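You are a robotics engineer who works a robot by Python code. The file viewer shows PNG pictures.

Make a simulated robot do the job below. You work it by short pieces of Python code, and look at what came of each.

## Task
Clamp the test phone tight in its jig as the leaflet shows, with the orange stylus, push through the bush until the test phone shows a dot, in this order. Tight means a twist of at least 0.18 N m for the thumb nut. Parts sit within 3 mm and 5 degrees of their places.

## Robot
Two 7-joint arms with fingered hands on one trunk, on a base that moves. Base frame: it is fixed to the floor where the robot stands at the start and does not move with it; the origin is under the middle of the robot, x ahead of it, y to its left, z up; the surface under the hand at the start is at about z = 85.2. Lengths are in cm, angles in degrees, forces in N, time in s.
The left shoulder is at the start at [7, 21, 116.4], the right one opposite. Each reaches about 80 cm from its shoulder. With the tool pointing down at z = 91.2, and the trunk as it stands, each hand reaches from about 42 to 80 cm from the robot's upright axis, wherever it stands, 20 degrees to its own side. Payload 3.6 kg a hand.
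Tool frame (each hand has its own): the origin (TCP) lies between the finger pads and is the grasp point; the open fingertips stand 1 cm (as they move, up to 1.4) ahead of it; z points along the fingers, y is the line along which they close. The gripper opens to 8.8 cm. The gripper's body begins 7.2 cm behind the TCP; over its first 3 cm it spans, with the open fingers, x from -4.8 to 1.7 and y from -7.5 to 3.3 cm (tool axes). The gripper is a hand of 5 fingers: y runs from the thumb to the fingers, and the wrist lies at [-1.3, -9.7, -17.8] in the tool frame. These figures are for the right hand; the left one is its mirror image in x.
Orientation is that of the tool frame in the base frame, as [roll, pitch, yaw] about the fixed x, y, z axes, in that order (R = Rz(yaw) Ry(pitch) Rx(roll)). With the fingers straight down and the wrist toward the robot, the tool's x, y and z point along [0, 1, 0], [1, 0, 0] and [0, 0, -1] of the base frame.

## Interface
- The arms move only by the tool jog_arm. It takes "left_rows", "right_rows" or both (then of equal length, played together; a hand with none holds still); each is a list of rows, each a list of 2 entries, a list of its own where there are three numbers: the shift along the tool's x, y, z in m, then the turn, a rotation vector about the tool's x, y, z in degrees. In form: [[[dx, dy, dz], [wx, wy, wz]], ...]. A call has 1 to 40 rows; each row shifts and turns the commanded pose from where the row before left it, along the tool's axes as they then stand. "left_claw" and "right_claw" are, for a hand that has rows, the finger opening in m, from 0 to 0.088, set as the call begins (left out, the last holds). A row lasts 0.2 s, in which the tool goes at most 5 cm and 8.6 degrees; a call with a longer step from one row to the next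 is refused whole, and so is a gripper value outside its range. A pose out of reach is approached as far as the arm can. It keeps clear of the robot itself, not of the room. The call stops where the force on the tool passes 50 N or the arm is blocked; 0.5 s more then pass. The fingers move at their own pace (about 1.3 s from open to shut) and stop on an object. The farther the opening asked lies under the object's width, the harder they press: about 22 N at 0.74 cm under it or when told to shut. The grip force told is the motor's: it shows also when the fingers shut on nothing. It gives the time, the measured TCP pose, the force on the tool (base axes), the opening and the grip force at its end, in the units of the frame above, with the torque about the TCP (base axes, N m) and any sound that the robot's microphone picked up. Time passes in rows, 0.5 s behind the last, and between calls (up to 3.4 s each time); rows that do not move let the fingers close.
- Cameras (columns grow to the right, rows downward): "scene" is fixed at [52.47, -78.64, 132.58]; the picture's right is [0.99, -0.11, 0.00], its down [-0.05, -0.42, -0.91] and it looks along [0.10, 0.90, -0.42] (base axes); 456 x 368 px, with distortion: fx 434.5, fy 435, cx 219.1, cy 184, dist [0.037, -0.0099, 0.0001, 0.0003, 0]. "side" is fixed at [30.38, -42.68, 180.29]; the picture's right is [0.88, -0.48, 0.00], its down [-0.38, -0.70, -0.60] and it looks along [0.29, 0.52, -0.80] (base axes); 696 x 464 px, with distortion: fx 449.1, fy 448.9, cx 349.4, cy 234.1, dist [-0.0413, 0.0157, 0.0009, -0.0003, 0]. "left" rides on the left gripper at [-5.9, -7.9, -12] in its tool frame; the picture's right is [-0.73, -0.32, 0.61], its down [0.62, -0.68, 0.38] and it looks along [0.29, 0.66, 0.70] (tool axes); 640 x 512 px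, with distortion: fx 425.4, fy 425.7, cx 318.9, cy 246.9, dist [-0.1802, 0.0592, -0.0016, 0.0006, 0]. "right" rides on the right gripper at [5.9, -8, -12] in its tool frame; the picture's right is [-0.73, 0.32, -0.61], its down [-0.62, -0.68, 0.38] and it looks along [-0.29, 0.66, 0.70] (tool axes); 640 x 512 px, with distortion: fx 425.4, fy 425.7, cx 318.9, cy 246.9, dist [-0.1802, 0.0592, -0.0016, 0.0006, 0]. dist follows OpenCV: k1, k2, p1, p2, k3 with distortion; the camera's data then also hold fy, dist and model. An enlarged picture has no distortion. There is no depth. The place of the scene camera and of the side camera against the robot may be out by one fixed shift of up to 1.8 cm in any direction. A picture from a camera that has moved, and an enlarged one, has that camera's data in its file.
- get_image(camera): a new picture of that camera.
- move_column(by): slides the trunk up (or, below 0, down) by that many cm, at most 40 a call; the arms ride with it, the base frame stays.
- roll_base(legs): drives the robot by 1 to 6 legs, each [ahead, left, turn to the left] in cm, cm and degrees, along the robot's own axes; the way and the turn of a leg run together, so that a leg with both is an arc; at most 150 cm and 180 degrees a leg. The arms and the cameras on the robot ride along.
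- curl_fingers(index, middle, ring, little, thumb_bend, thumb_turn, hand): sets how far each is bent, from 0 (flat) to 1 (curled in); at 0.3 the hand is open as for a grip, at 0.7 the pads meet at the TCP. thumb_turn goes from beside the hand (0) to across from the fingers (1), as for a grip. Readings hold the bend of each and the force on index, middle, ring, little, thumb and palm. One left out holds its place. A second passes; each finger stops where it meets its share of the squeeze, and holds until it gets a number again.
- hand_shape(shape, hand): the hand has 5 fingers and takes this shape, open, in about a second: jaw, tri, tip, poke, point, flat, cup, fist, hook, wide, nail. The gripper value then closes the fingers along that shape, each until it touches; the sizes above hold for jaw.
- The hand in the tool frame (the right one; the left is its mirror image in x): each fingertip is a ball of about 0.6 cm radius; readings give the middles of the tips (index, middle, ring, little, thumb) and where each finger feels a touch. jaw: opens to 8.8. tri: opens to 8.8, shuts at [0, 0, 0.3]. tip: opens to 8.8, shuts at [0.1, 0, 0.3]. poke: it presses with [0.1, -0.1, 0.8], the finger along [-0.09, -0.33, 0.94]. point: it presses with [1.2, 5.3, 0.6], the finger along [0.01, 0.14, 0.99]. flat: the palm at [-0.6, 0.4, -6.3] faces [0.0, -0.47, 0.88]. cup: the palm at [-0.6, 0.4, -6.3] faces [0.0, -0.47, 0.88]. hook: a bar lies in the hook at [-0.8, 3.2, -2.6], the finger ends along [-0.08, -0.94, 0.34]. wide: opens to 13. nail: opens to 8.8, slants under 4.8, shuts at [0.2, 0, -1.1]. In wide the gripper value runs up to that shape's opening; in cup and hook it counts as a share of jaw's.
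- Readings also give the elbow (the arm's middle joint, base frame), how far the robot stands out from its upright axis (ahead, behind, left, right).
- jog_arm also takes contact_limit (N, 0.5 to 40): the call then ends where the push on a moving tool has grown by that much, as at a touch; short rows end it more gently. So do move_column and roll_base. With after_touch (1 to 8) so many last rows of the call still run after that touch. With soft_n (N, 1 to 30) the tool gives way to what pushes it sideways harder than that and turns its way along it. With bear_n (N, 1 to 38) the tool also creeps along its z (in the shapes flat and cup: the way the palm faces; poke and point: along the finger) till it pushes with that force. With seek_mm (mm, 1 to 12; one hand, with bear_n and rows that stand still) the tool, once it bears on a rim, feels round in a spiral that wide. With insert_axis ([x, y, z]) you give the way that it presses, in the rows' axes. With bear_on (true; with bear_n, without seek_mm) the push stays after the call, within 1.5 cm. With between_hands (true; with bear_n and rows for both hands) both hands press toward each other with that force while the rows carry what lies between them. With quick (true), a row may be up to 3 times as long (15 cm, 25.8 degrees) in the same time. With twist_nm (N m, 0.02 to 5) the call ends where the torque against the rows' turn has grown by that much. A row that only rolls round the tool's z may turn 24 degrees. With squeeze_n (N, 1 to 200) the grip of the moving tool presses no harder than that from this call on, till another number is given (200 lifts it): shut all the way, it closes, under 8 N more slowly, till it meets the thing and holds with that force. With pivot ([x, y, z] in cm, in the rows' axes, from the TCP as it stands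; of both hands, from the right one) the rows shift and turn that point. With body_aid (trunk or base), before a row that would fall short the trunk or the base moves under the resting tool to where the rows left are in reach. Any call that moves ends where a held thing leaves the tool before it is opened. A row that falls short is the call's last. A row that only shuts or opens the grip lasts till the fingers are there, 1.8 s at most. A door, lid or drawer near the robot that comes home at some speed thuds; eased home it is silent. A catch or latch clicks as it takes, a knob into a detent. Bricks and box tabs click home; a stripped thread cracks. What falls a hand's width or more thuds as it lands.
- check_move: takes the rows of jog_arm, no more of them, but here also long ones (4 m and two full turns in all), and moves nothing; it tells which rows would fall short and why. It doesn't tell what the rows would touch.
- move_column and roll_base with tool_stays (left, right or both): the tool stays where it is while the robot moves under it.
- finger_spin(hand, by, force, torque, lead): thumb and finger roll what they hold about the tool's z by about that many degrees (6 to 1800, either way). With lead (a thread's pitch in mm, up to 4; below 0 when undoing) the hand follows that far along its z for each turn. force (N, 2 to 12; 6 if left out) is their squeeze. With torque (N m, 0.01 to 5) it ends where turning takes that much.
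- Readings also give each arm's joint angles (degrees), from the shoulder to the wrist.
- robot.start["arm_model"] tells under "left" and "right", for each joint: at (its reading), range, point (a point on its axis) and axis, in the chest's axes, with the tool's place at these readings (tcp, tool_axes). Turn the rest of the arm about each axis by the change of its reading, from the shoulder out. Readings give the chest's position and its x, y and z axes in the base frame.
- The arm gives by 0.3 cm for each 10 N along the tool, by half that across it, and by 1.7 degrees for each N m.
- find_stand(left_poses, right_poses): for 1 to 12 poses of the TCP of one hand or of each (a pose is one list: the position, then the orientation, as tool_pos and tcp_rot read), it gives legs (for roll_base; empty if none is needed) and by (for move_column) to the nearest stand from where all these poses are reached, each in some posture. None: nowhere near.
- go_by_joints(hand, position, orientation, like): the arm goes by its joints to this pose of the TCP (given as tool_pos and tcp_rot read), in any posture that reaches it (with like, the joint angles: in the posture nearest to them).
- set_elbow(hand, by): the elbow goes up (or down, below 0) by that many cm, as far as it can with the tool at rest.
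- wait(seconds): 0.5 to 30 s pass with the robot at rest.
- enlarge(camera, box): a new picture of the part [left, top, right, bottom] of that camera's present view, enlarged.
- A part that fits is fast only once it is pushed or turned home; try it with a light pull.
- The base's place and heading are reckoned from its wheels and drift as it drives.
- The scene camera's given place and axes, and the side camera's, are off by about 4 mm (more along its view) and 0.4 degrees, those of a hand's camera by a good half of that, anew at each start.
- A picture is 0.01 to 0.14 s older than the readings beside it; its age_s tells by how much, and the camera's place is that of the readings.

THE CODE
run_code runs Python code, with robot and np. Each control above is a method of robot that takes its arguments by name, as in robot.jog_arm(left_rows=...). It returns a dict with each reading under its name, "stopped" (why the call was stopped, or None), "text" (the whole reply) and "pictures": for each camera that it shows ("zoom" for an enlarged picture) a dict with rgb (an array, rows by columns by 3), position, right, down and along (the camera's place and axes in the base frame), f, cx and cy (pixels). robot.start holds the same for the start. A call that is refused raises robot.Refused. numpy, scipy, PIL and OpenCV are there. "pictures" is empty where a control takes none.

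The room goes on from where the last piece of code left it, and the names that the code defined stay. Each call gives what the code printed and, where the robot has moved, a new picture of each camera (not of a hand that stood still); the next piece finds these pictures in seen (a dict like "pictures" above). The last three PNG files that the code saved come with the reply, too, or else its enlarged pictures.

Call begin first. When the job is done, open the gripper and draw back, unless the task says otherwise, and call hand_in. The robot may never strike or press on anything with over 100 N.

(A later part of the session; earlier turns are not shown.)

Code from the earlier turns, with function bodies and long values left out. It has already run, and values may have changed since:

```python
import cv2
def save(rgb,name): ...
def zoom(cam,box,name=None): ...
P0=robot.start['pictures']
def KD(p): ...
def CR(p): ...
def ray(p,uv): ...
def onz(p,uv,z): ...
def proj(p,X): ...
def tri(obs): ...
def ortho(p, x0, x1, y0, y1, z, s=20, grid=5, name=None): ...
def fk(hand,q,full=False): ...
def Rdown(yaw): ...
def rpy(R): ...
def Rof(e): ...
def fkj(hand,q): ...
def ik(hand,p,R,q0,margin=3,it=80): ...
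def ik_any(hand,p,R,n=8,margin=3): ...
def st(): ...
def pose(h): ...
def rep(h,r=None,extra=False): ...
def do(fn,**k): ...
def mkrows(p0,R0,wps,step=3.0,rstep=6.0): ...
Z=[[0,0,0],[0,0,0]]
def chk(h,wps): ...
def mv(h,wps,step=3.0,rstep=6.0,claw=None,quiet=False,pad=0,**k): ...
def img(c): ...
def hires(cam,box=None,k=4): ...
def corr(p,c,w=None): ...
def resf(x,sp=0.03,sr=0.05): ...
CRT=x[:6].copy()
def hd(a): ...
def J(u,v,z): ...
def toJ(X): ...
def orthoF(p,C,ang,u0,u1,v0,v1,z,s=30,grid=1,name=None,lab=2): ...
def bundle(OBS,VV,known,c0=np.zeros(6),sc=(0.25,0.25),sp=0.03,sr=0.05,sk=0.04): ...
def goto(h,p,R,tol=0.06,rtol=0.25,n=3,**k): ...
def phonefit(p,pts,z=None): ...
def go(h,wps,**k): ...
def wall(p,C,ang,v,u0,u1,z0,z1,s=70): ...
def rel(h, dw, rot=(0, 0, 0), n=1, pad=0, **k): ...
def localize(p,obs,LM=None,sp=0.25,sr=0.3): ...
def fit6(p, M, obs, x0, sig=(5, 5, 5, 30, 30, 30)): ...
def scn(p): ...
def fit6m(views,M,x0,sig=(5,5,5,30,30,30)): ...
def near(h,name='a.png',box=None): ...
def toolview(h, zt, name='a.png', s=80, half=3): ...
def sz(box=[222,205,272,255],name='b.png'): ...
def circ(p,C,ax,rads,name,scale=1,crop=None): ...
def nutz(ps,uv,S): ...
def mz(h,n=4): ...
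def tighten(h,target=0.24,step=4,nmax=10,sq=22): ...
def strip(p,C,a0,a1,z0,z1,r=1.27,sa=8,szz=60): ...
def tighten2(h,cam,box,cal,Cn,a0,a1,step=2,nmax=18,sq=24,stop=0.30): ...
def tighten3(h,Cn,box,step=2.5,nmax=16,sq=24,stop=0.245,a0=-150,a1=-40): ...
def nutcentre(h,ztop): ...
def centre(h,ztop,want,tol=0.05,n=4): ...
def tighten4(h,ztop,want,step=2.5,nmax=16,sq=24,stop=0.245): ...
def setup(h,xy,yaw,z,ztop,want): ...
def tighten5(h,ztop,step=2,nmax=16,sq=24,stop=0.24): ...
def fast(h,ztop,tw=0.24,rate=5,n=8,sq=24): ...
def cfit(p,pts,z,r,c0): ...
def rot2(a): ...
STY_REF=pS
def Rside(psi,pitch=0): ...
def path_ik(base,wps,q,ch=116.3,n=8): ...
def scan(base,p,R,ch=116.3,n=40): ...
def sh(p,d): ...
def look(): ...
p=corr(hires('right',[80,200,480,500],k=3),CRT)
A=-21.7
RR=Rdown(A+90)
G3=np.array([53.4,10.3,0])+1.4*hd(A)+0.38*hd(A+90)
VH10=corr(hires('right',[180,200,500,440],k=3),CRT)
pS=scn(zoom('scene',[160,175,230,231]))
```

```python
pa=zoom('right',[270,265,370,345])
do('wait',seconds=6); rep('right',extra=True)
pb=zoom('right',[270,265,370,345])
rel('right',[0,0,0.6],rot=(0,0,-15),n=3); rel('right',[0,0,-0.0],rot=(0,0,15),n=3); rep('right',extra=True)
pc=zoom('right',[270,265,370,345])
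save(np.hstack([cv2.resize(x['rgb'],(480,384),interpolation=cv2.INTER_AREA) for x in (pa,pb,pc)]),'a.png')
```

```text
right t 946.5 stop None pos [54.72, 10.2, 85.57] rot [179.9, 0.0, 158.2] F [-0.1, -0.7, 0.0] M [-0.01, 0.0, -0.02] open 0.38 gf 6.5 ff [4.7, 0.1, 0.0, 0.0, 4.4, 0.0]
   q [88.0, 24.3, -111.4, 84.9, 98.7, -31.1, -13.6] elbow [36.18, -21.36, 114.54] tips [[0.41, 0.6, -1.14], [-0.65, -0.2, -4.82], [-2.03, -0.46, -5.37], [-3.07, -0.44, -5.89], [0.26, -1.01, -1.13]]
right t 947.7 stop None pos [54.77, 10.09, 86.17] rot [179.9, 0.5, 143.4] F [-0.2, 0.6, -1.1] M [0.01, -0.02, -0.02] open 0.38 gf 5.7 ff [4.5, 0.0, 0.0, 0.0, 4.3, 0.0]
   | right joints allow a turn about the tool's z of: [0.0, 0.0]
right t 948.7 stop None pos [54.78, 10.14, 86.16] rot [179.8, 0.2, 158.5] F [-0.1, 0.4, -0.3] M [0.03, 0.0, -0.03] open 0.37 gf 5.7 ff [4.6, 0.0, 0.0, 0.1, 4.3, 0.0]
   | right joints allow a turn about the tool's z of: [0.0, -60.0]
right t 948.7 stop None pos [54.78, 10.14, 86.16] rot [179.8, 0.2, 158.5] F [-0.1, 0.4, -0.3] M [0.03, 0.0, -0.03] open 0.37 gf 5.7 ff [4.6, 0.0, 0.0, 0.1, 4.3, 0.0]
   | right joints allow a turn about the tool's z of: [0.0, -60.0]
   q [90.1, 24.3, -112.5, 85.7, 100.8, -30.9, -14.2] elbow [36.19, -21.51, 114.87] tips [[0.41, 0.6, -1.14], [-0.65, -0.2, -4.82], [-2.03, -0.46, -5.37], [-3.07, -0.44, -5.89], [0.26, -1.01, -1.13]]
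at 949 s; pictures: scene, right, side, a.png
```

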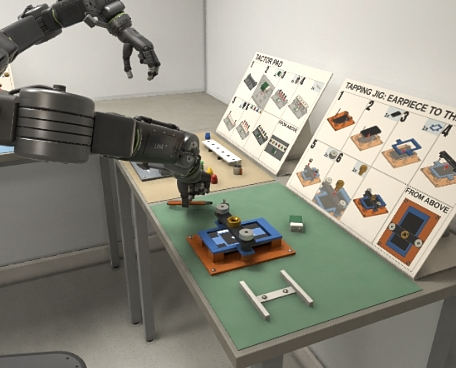

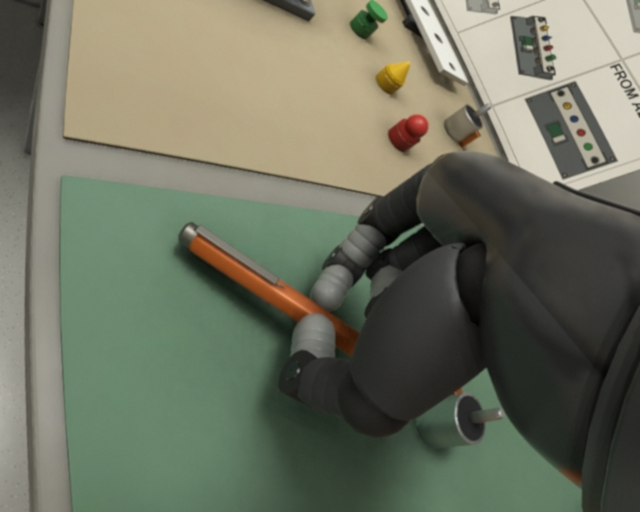

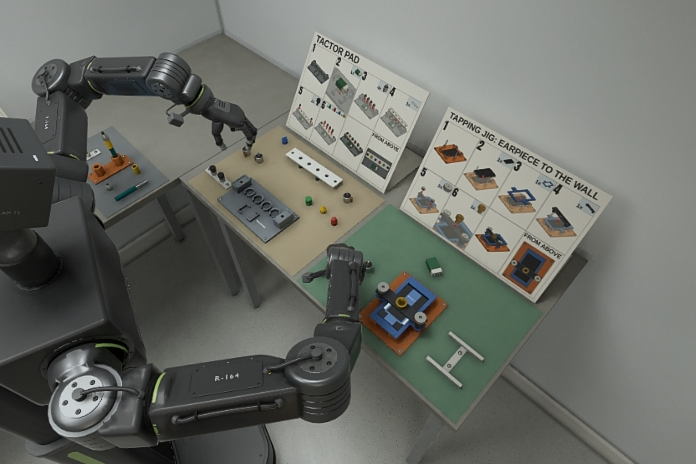

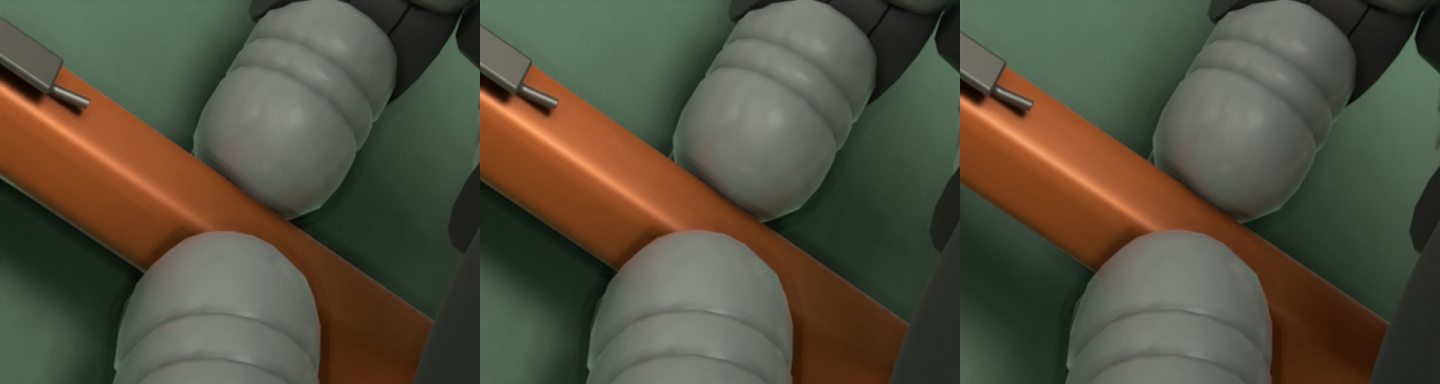

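```python
rel('right',[0,0,6.3],n=5)
r=do('roll_base',legs=[[15.7,4.95,50.4]]); rep('right',extra=True); print(r['robot x, y, heading'],r['chest position'])
pc=zoom('right',[270,265,370,345],'a.png')
VS5=corr(hires('right',[100,250,640,512],k=2),CRT)
orthoF(VS5,[54,63.5],0,-10,10,-10,6,85.25,s=40,grid=1,lab=1,name='b.png')
```

```text
right t 950.2 stop None pos [54.78, 10.23, 92.53] rot [179.7, 0.3, 158.5] F [0.2, 0.2, -0.8] M [0.0, -0.04, 0.03] open 0.37 gf 5.9 ff [4.5, 0.1, 0.0, 0.0, 4.4, 0.0]
   | right joints allow a turn about the tool's z of: [10.0, -60.0]
right t 953.0 stop None pos [46.3, 63.34, 92.52] rot [179.8, 0.2, -150.2] F [-0.1, -0.3, 0.3] M [0.04, -0.02, 0.04] open 0.36 gf 5.8 ff [4.5, 0.0, 0.0, 0.0, 4.3, 0.0]
   q [97.4, 26.4, -110.7, 90.0, 104.4, -35.8, -12.2] elbow [59.93, 28.14, 118.88] tips [[0.41, 0.6, -1.14], [-0.65, -0.2, -4.82], [-2.03, -0.46, -5.37], [-3.07, -0.44, -5.89], [0.26, -1.01, -1.13]]
[12.33, 20.82, 51.0] [12.55, 21.11, 116.01]
at 953 s; pictures: scene, right, left, side, a.png, b.png
```

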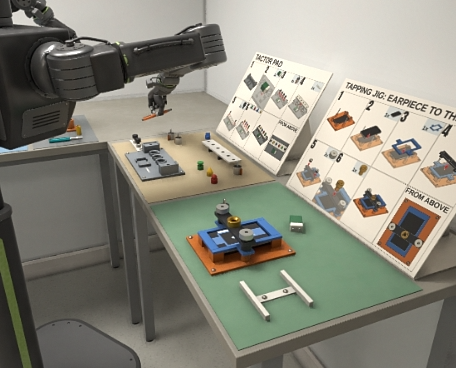

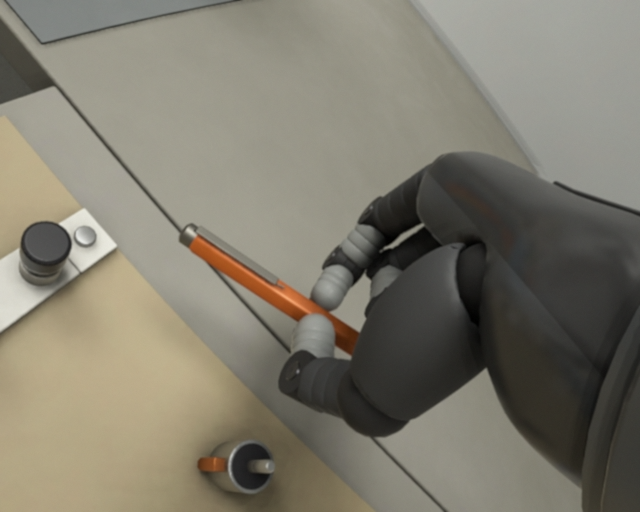

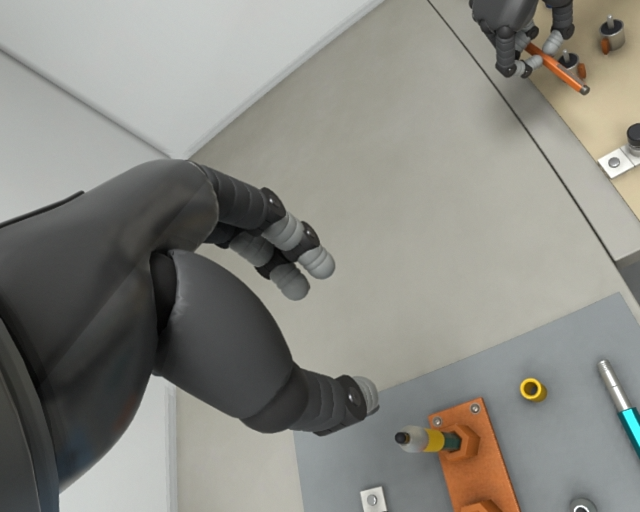

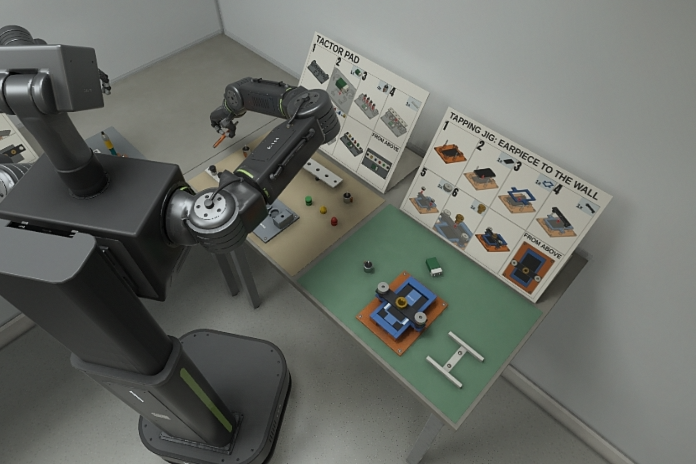

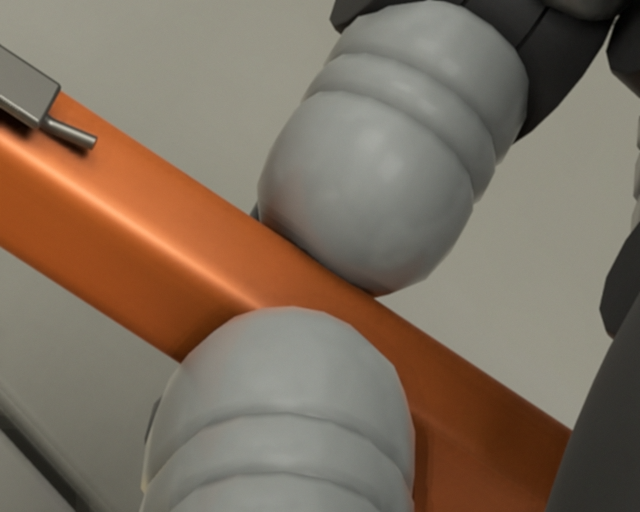

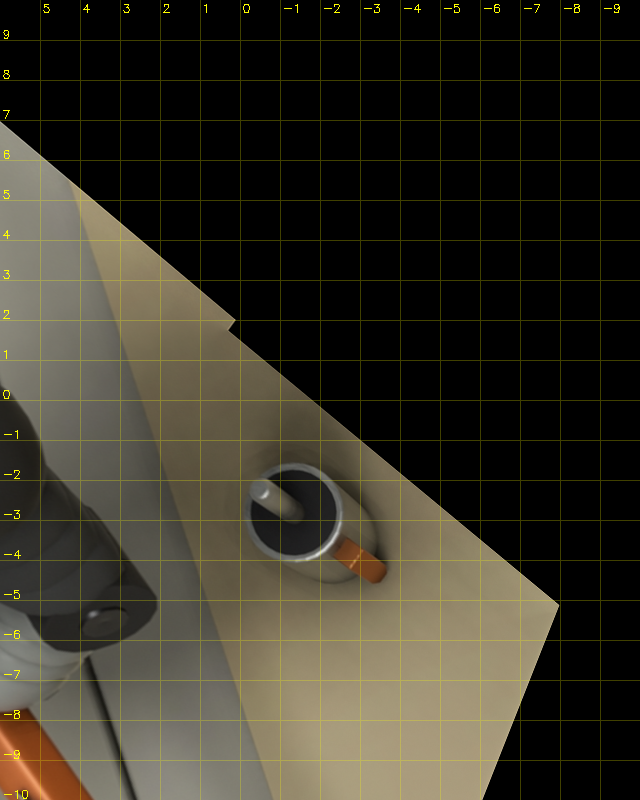

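```python
RS=Rdown(96)
go('right',[(np.array([53.8,64.75,91.0]),RS),(np.array([53.8,64.75,86.0]),RS)],step=1.5,rstep=4); rep('right',extra=True)
p=corr(hires('right',[80,180,500,480],k=3),CRT); save(p['rgb'],'a.png')
orthoF(p,[54,63.5],0,-8,8,-6,5,85.25,s=50,grid=1,lab=1,name='b.png')
pS=scn(zoom('scene',[155,112,205,152])); save(cv2.resize(pS['rgb'],None,fx=2,fy=2,interpolation=cv2.INTER_CUBIC),'c.png')
P,R=pose('right')
```

```text
right t 955.7 stop None pos [53.74, 64.69, 85.92] rot [179.9, -0.2, -174.2] F [0.4, -0.2, 0.5] M [0.02, 0.0, 0.04] open 0.36 gf 5.8 ff [5.2, 0.0, 0.0, 0.0, 5.1, 0.0]
   | right joints allow a turn about the tool's z of: [0.0, 0.0]
   err [-0.06 -0.06 -0.08] [ 0.08  0.21 -0.2 ]
right t 955.7 stop None pos [53.74, 64.69, 85.92] rot [179.9, -0.2, -174.2] F [0.4, -0.2, 0.5] M [0.02, 0.0, 0.04] open 0.36 gf 5.8 ff [5.2, 0.0, 0.0, 0.0, 5.1, 0.0]
   | right joints allow a turn about the tool's z of: [0.0, 0.0]
   q [94.8, 24.5, -120.8, 81.3, 88.4, -25.8, 16.7] elbow [59.41, 29.16, 116.89] tips [[0.41, 0.6, -1.14], [-0.65, -0.2, -4.82], [-2.03, -0.46, -5.37], [-3.07, -0.44, -5.89], [0.26, -1.01, -1.13]]
at 956 s; pictures: scene, right, side, a.png, b.png, c.png
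```

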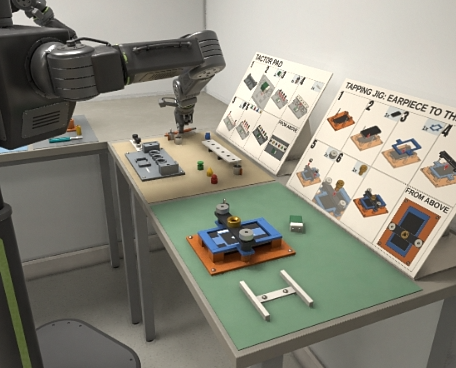

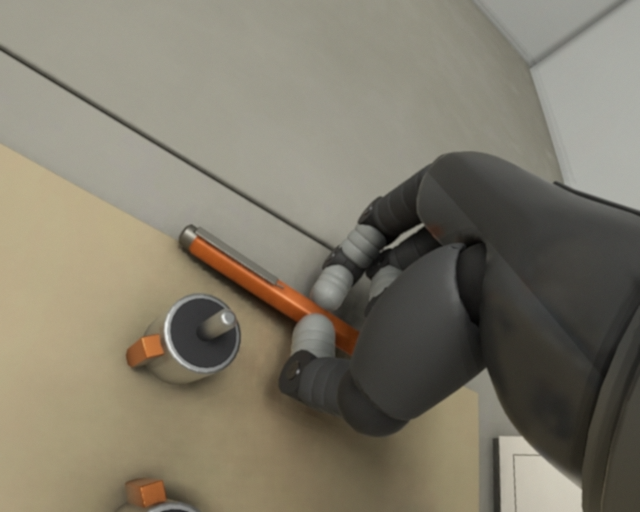

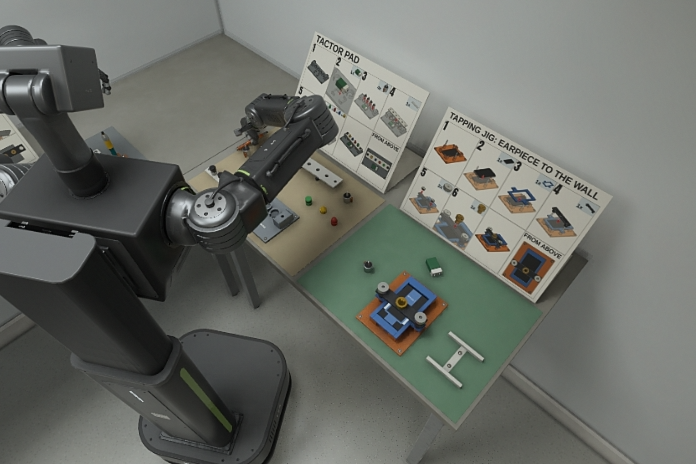

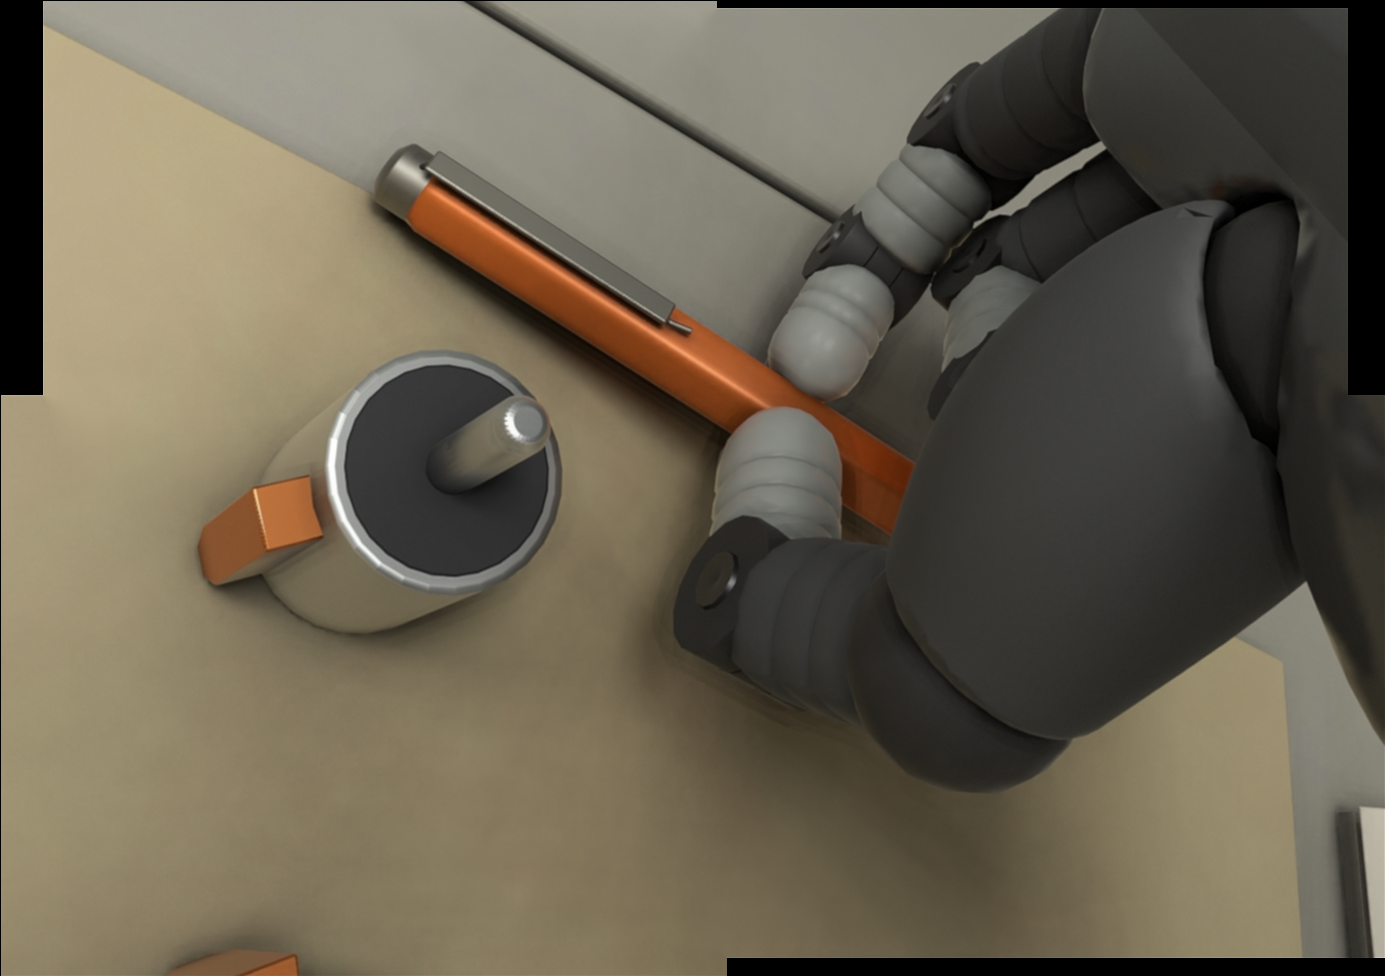

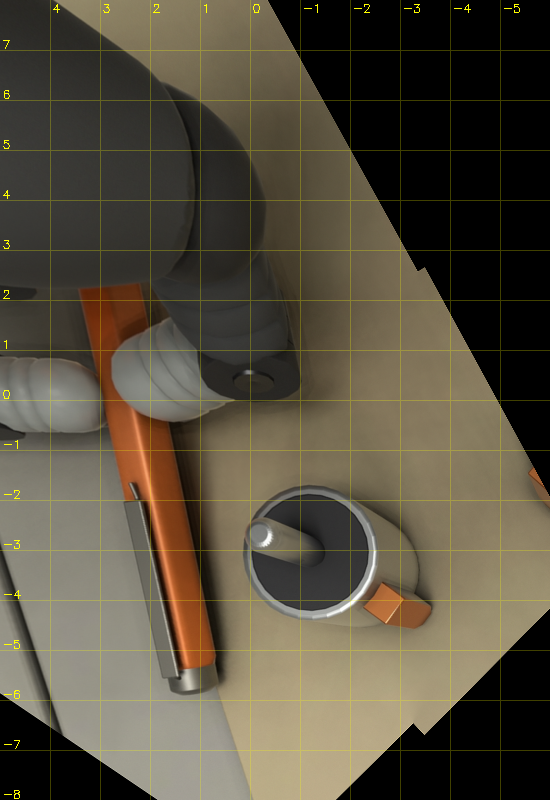

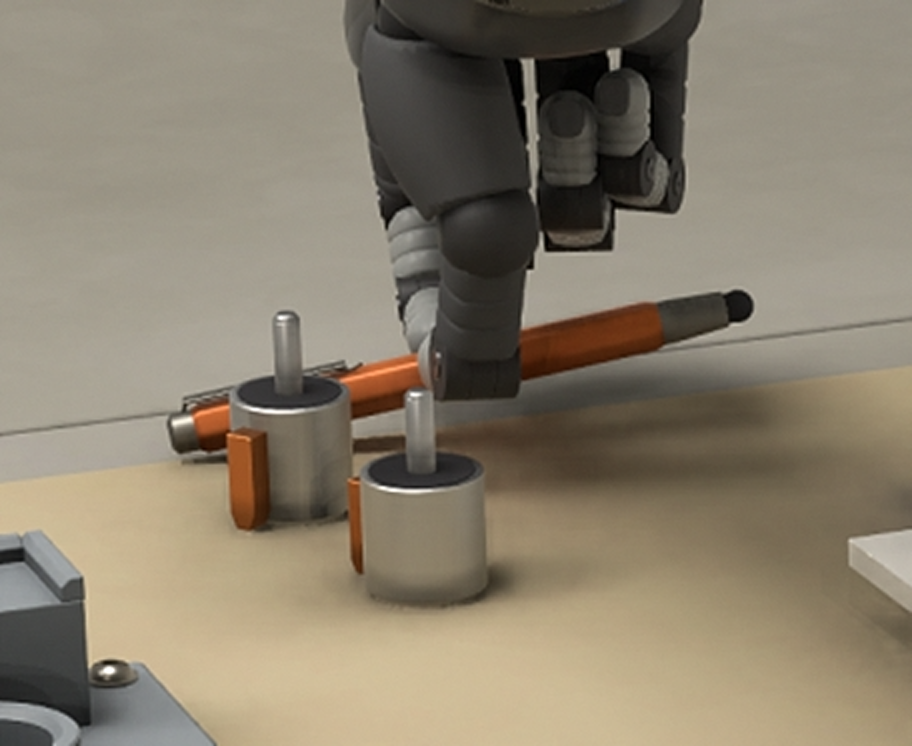

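```python
rel('right',[0,-0.35,0],rot=7.5*hd(98),n=4,contact_limit=2.5)
r=rel('right',[0,0,-1.25],n=7,contact_limit=2.5); rep('right',extra=True)
pS=scn(zoom('scene',[155,112,205,152])); save(cv2.resize(pS['rgb'],None,fx=2,fy=2,interpolation=cv2.INTER_CUBIC),'c.png')
p=corr(hires('right',[80,180,500,480],k=2),CRT); save(p['rgb'],'a.png')
```

```text
right t 957.0 stop None pos [53.78, 64.18, 86.07] rot [-179.6, -7.3, -174.0] F [0.0, -0.2, -0.3] M [0.01, 0.02, -0.01] open 0.36 gf 6.1 ff [5.1, 0.0, 0.0, 0.1, 5.2, 0.0]
   | right joints allow a turn about the tool's z of: [0.0, -60.0]
right t 959.3 stop stopped in row 7 (right hand): the force on the tool changed by as much as was asked; the commanded pose now lies on the row's line, as far along as the tool got pos [53.69, 64.45, 84.81] rot [-179.6, -7.3, -174.0] F [-0.8, -0.4, 0.3] M [-0.01, 0.02, 0.01] open 0.4 gf 6.1 ff [6.0, 0.0, 0.1, 0.0, 6.2, 0.0]
   | right joints allow a turn about the tool's z of: [0.0, -50.0]
   | stopped in row 7 (right hand): the force on the tool changed by as much as was asked; the commanded pose now lies on the row's line, as far along as the tool got
right t 959.3 stop stopped in row 7 (right hand): the force on the tool changed by as much as was asked; the commanded pose now lies on the row's line, as far along as the tool got pos [53.69, 64.45, 84.81] rot [-179.6, -7.3, -174.0] F [-0.8, -0.4, 0.3] M [-0.01, 0.02, 0.01] open 0.4 gf 6.1 ff [6.0, 0.0, 0.1, 0.0, 6.2, 0.0]
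   | right joints allow a turn about the tool's z of: [0.0, -50.0]
   | stopped in row 7 (right hand): the force on the tool changed by as much as was asked; the commanded pose now lies on the row's line, as far along as the tool got
   q [88.3, 26.1, -114.0, 75.9, 101.8, -28.5, 1.4] elbow [59.87, 28.29, 114.6] tips [[0.41, 0.6, -1.14], [-0.65, -0.2, -4.82], [-2.03, -0.46, -5.37], [-3.07, -0.44, -5.89], [0.26, -1.01, -1.13]]
at 959 s; pictures: scene, right, side, c.png, a.png
```

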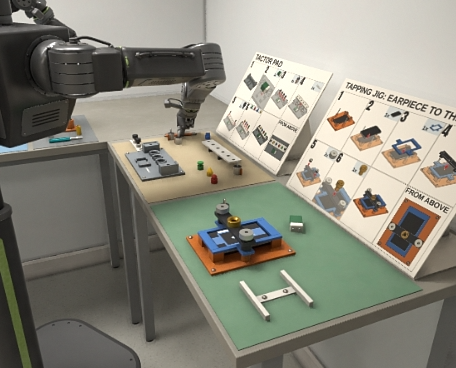

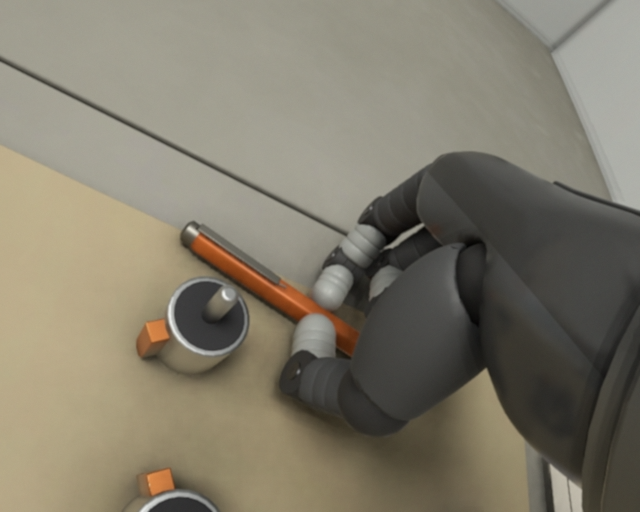

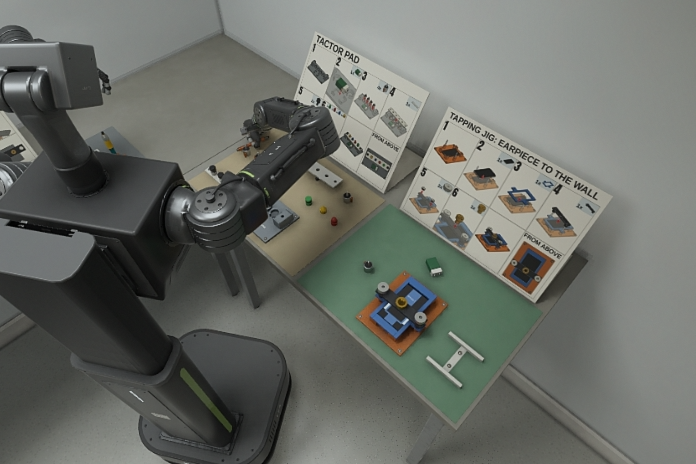

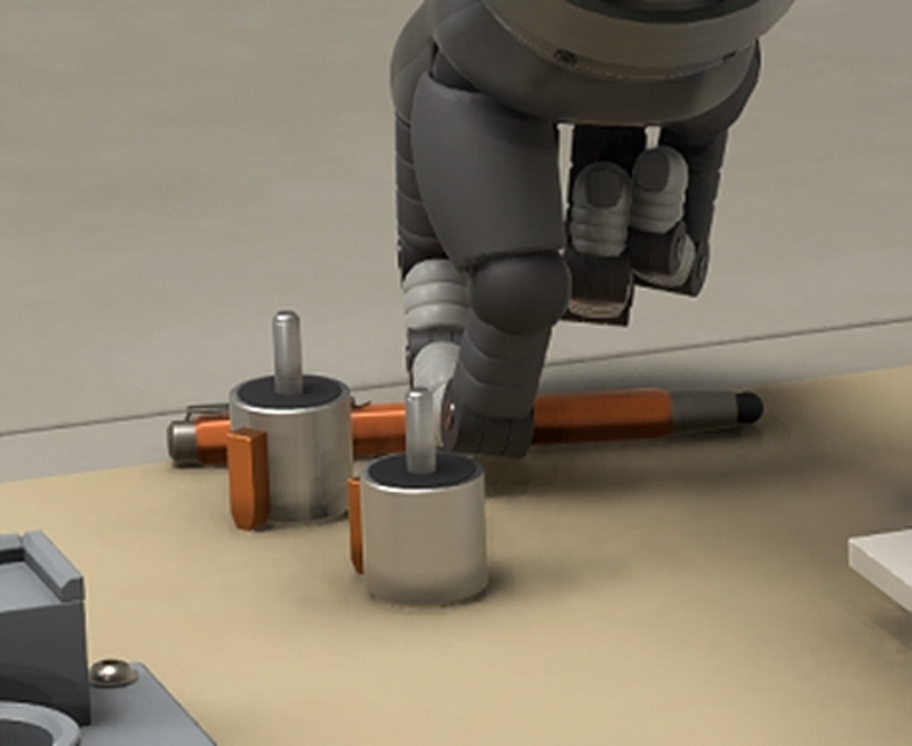

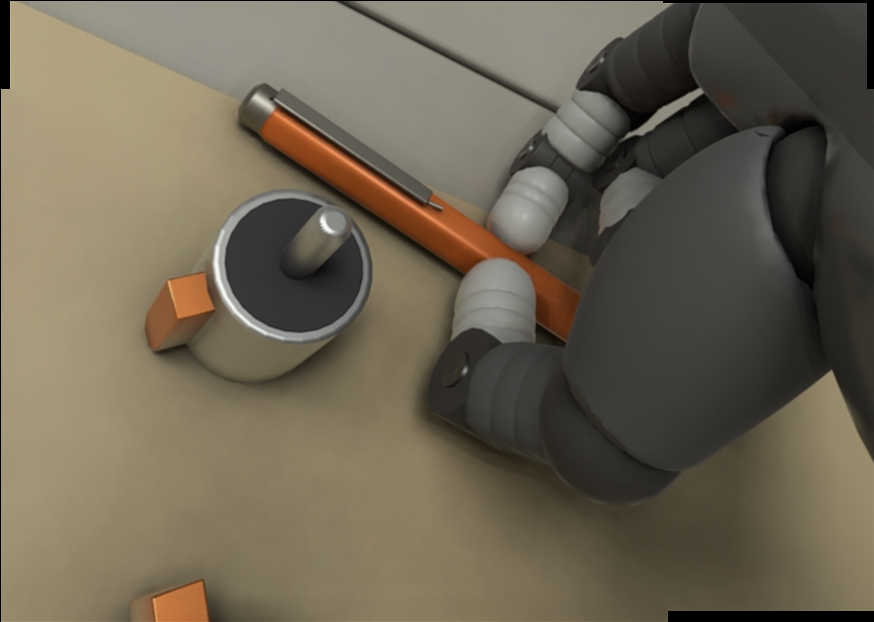

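```python
do('jog_arm',right_rows=[Z]*3,right_claw=0.022); rep('right',extra=True)
rel('right',[0,0,3],n=5,contact_limit=4)
rel('right',[0,0,12],n=6)
pS=scn(zoom('scene',[155,110,205,150])); save(np.vstack([pS['rgb'],STY_REF['rgb']]),'c.png')
p=corr(hires('right',[0,180,420,512],k=3),CRT)
orthoF(p,[54,63.5],0,-8,8,-10,5,85.72,s=45,grid=1,lab=1,name='b.png')
```

```text
right t 960.9 stop None pos [53.82, 64.36, 84.86] rot [-179.6, -7.3, -174.0] F [0.5, 0.5, -0.5] M [-0.01, -0.01, 0.0] open 2.21 gf 0.0 ff [0.1, 0.1, 0.0, 0.0, 0.0, 0.0]
   | right joints allow a turn about the tool's z of: [0.0, -50.0]
   q [88.3, 26.2, -114.1, 76.1, 101.6, -28.4, 1.5] elbow [59.87, 28.29, 114.6] tips [[0.18, 1.69, -0.98], [-0.68, -0.31, -4.04], [-2.12, -0.66, -4.86], [-3.13, -0.66, -5.3], [0.16, -1.77, -1.11]]
right t 962.7 stop None pos [53.58, 64.24, 87.79] rot [-179.6, -7.3, -174.0] F [0.1, -0.5, 0.3] M [0.01, 0.02, 0.04] open 2.21 gf 0.0 ff [0.0, 0.0, 0.0, 0.0, 0.0, 0.0]
   | right joints allow a turn about the tool's z of: [0.0, -60.0]
right t 964.4 stop None pos [53.8, 64.27, 99.74] rot [-179.6, -7.3, -174.0] F [-0.7, -0.1, 1.1] M [0.03, -0.01, -0.03] open 2.21 gf 0.0 ff [0.0, 0.0, 0.0, 0.0, 0.0, 0.0]
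   | right joints allow a turn about the tool's z of: [110.0, -50.0]
at 964 s; pictures: scene, right, side, c.png, b.png
```

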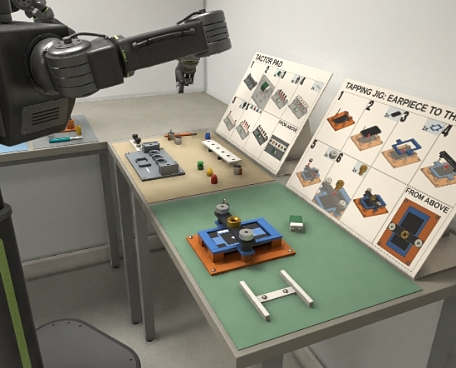

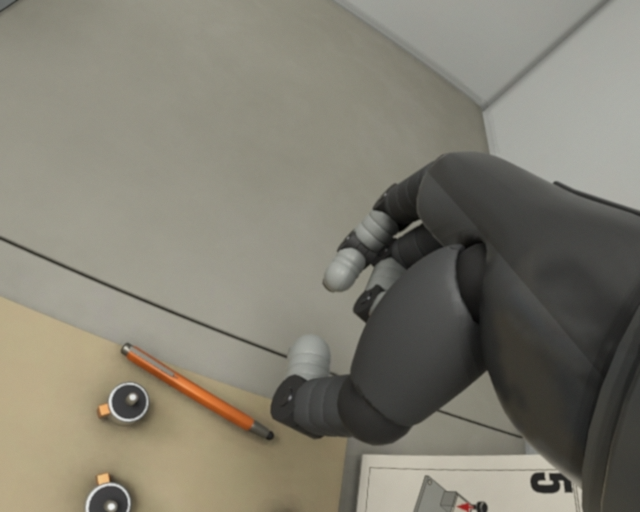

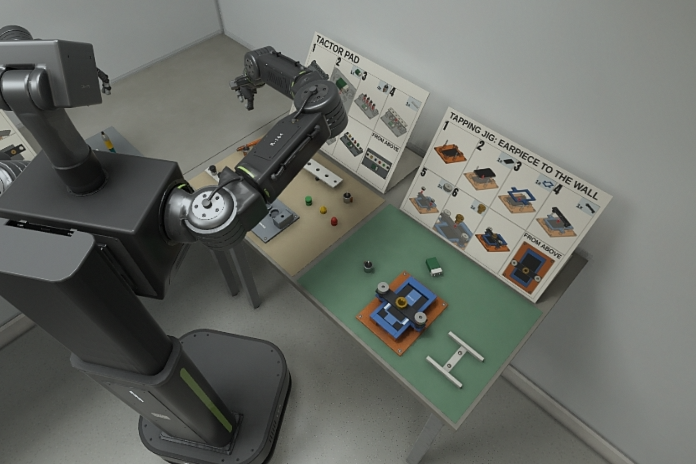

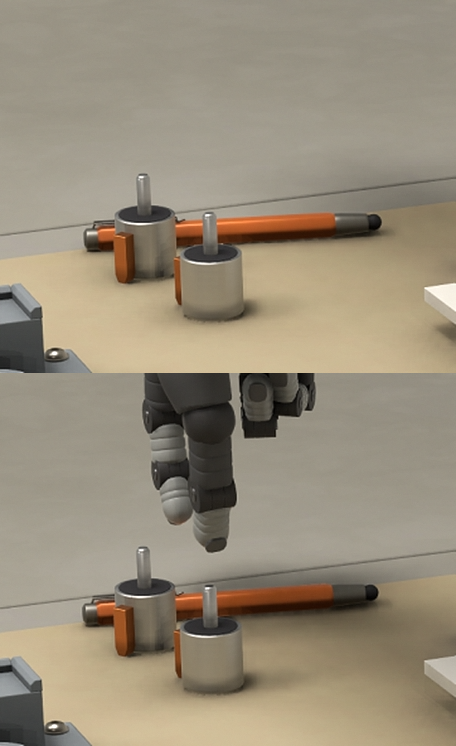

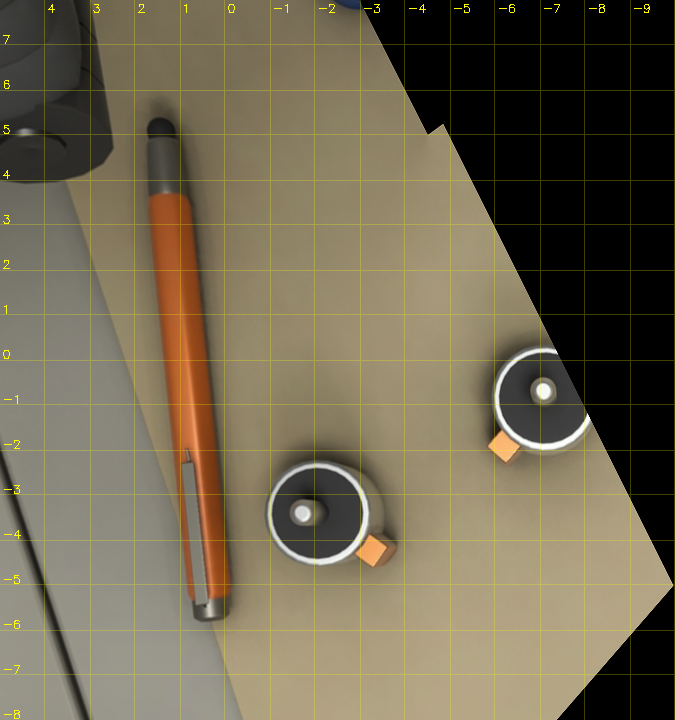

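```python
go('right',[(np.array([50,55,108.]),Rdown(70))],step=2.5)
r=do('roll_base',legs=[[-17.0,0,0],[0,0,-51.0]]); print(r['stopped'],r['robot x, y, heading'])
do('hand_shape',shape='jaw',hand='right'); do('hand_shape',shape='jaw',hand='left')
go('right',[(np.array([56,-14,106.]),Rdown(10))],step=2.5,claw=8.8); 
pH=corr(hires('right',[20,130,340,440],k=3),CRT); save(pH['rgb'],'a.png')
pS=scn(zoom('scene',[180,190,300,286])); save(cv2.resize(pS['rgb'],None,fx=2,fy=2,interpolation=cv2.INTER_CUBIC),'b.png')
```

```text
right t 966.3 stop None pos [49.76, 55.12, 108.08] rot [179.9, -0.2, 159.8] F [0.5, -0.2, 0.4] M [0.02, 0.0, -0.03] open 2.21 gf 0.2 ff [0.0, 0.0, 0.1, 0.0, 0.1, 0.0]
   | right joints allow a turn about the tool's z of: [100.0, -100.0]
   err [-0.24  0.12  0.08] [ 0.16  0.15 -0.2 ]
None [1.67, 7.72, -0.2]
right t 973.8 stop None pos [55.96, -13.97, 105.98] rot [-180.0, -0.1, 100.1] F [-0.2, 0.3, -0.4] M [-0.03, 0.02, -0.02] open 8.22 gf 0.0 ff [0.0, 0.1, 0.0, 0.1, 0.0, 0.0]
   | right joints allow a turn about the tool's z of: [90.0, -90.0]
   err [-0.04  0.03 -0.02] [0.1  0.02 0.1 ]
at 974 s; pictures: scene, right, left, side, a.png, b.png
```

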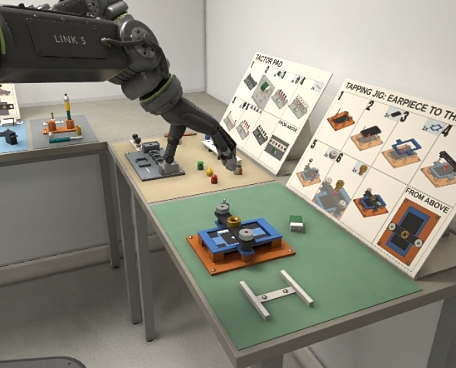

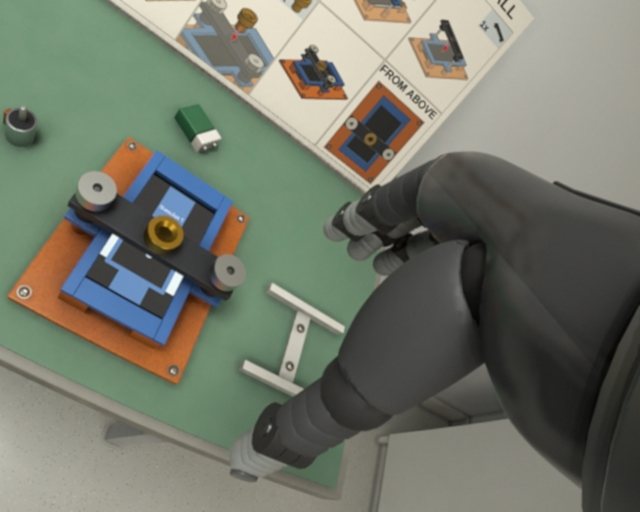

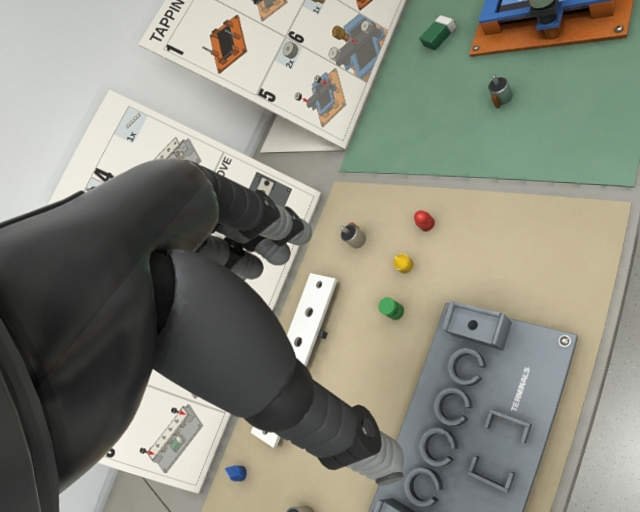

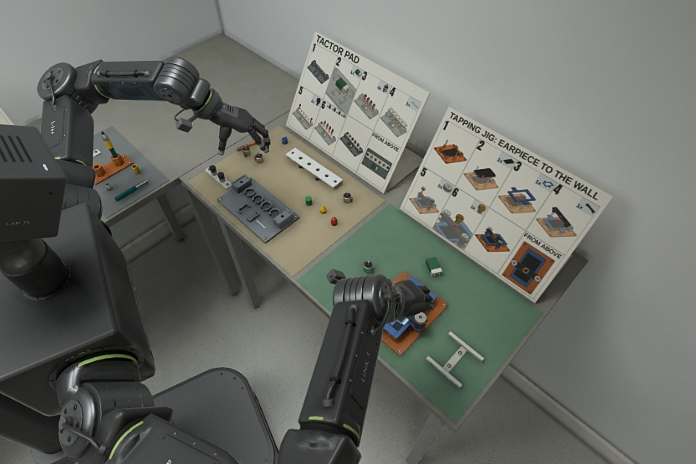

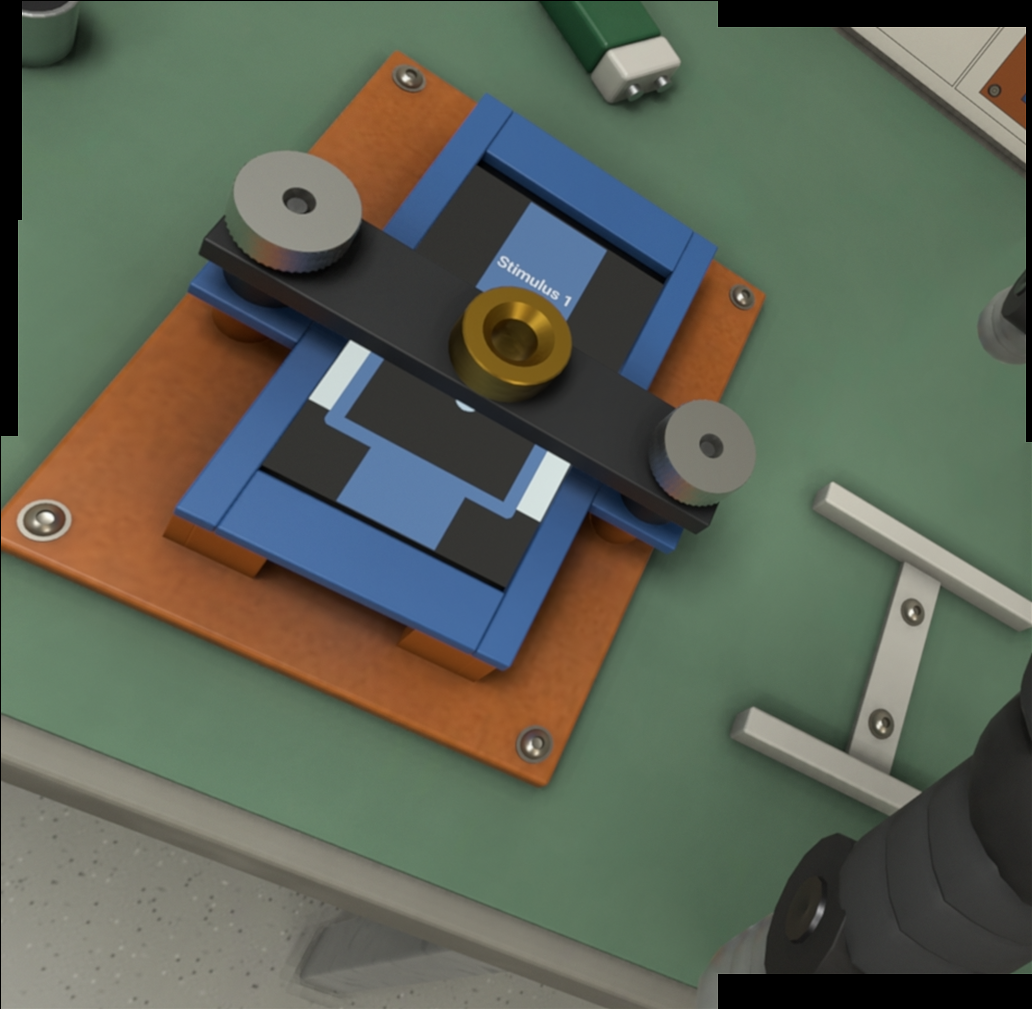

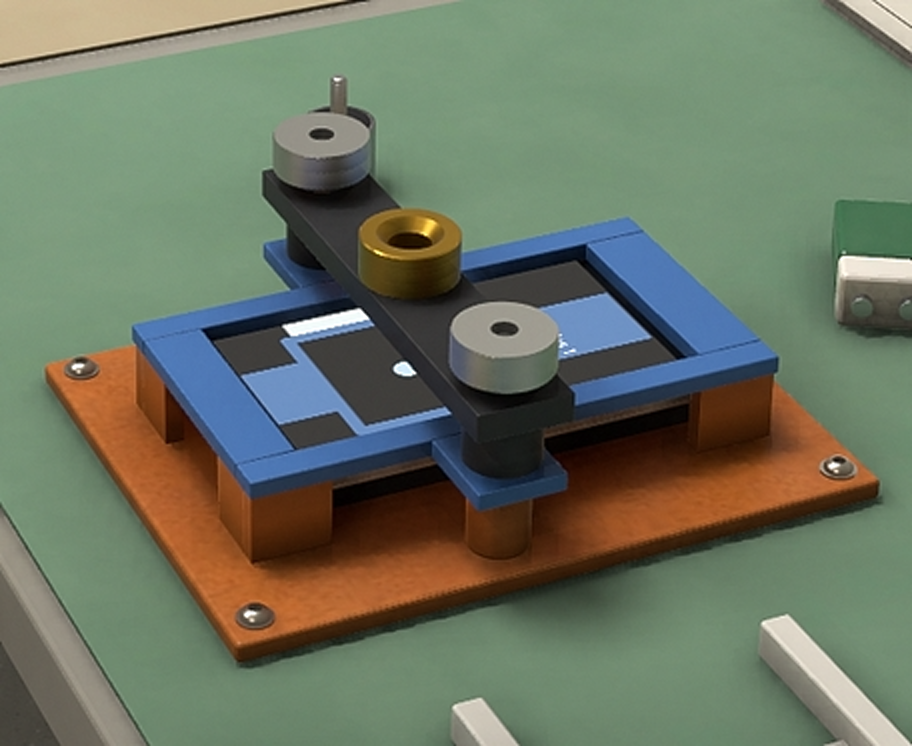

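```python
go('right',[(np.array([50,-20,114.]),Rdown(0))],step=2.5)
do('wait',seconds=2); rep('right'); rep('left')
s1=img('scene'); d1=img('side')
a=np.hstack([P0['scene']['rgb'],s1['rgb']]); save(cv2.resize(a,None,fx=1.6,fy=1.6,interpolation=cv2.INTER_CUBIC),'a.png')
a=np.hstack([P0['side']['rgb'][90:440,60:600],d1['rgb'][90:440,60:600]]); save(cv2.resize(a,None,fx=1.4,fy=1.4,interpolation=cv2.INTER_CUBIC),'b.png')
```

```text
right t 975.4 stop None pos [50.19, -19.93, 113.97] rot [-179.8, 0.0, 89.9] F [0.4, -0.7, 0.0] M [0.0, -0.02, -0.01] open 8.22 gf 0.0 ff [0.1, 0.0, 0.0, 0.0, 0.0, 0.0]
   | right joints allow a turn about the tool's z of: [50.0, -90.0]
   err [ 0.19  0.07 -0.03] [ 0.   0.2 -0.1]
right t 977.4 stop None pos [50.15, -19.89, 114.01] rot [-179.7, 0.0, 89.9] F [0.1, 0.1, 0.7] M [-0.01, 0.01, 0.03] open 8.22 gf 0.1 ff [0.1, 0.0, 0.0, 0.1, 0.0, 0.1]
left t 977.4 stop None pos [44.77, 34.51, 110.85] rot [-179.9, 0.3, 69.4] F [-0.3, -0.2, -0.3] M [0.0, 0.01, -0.02] open 8.75 gf 0.0 ff [0.0, 0.0, 0.0, 0.0, 0.1, 0.0]
at 977 s; pictures: scene, right, side, a.png, b.png
```

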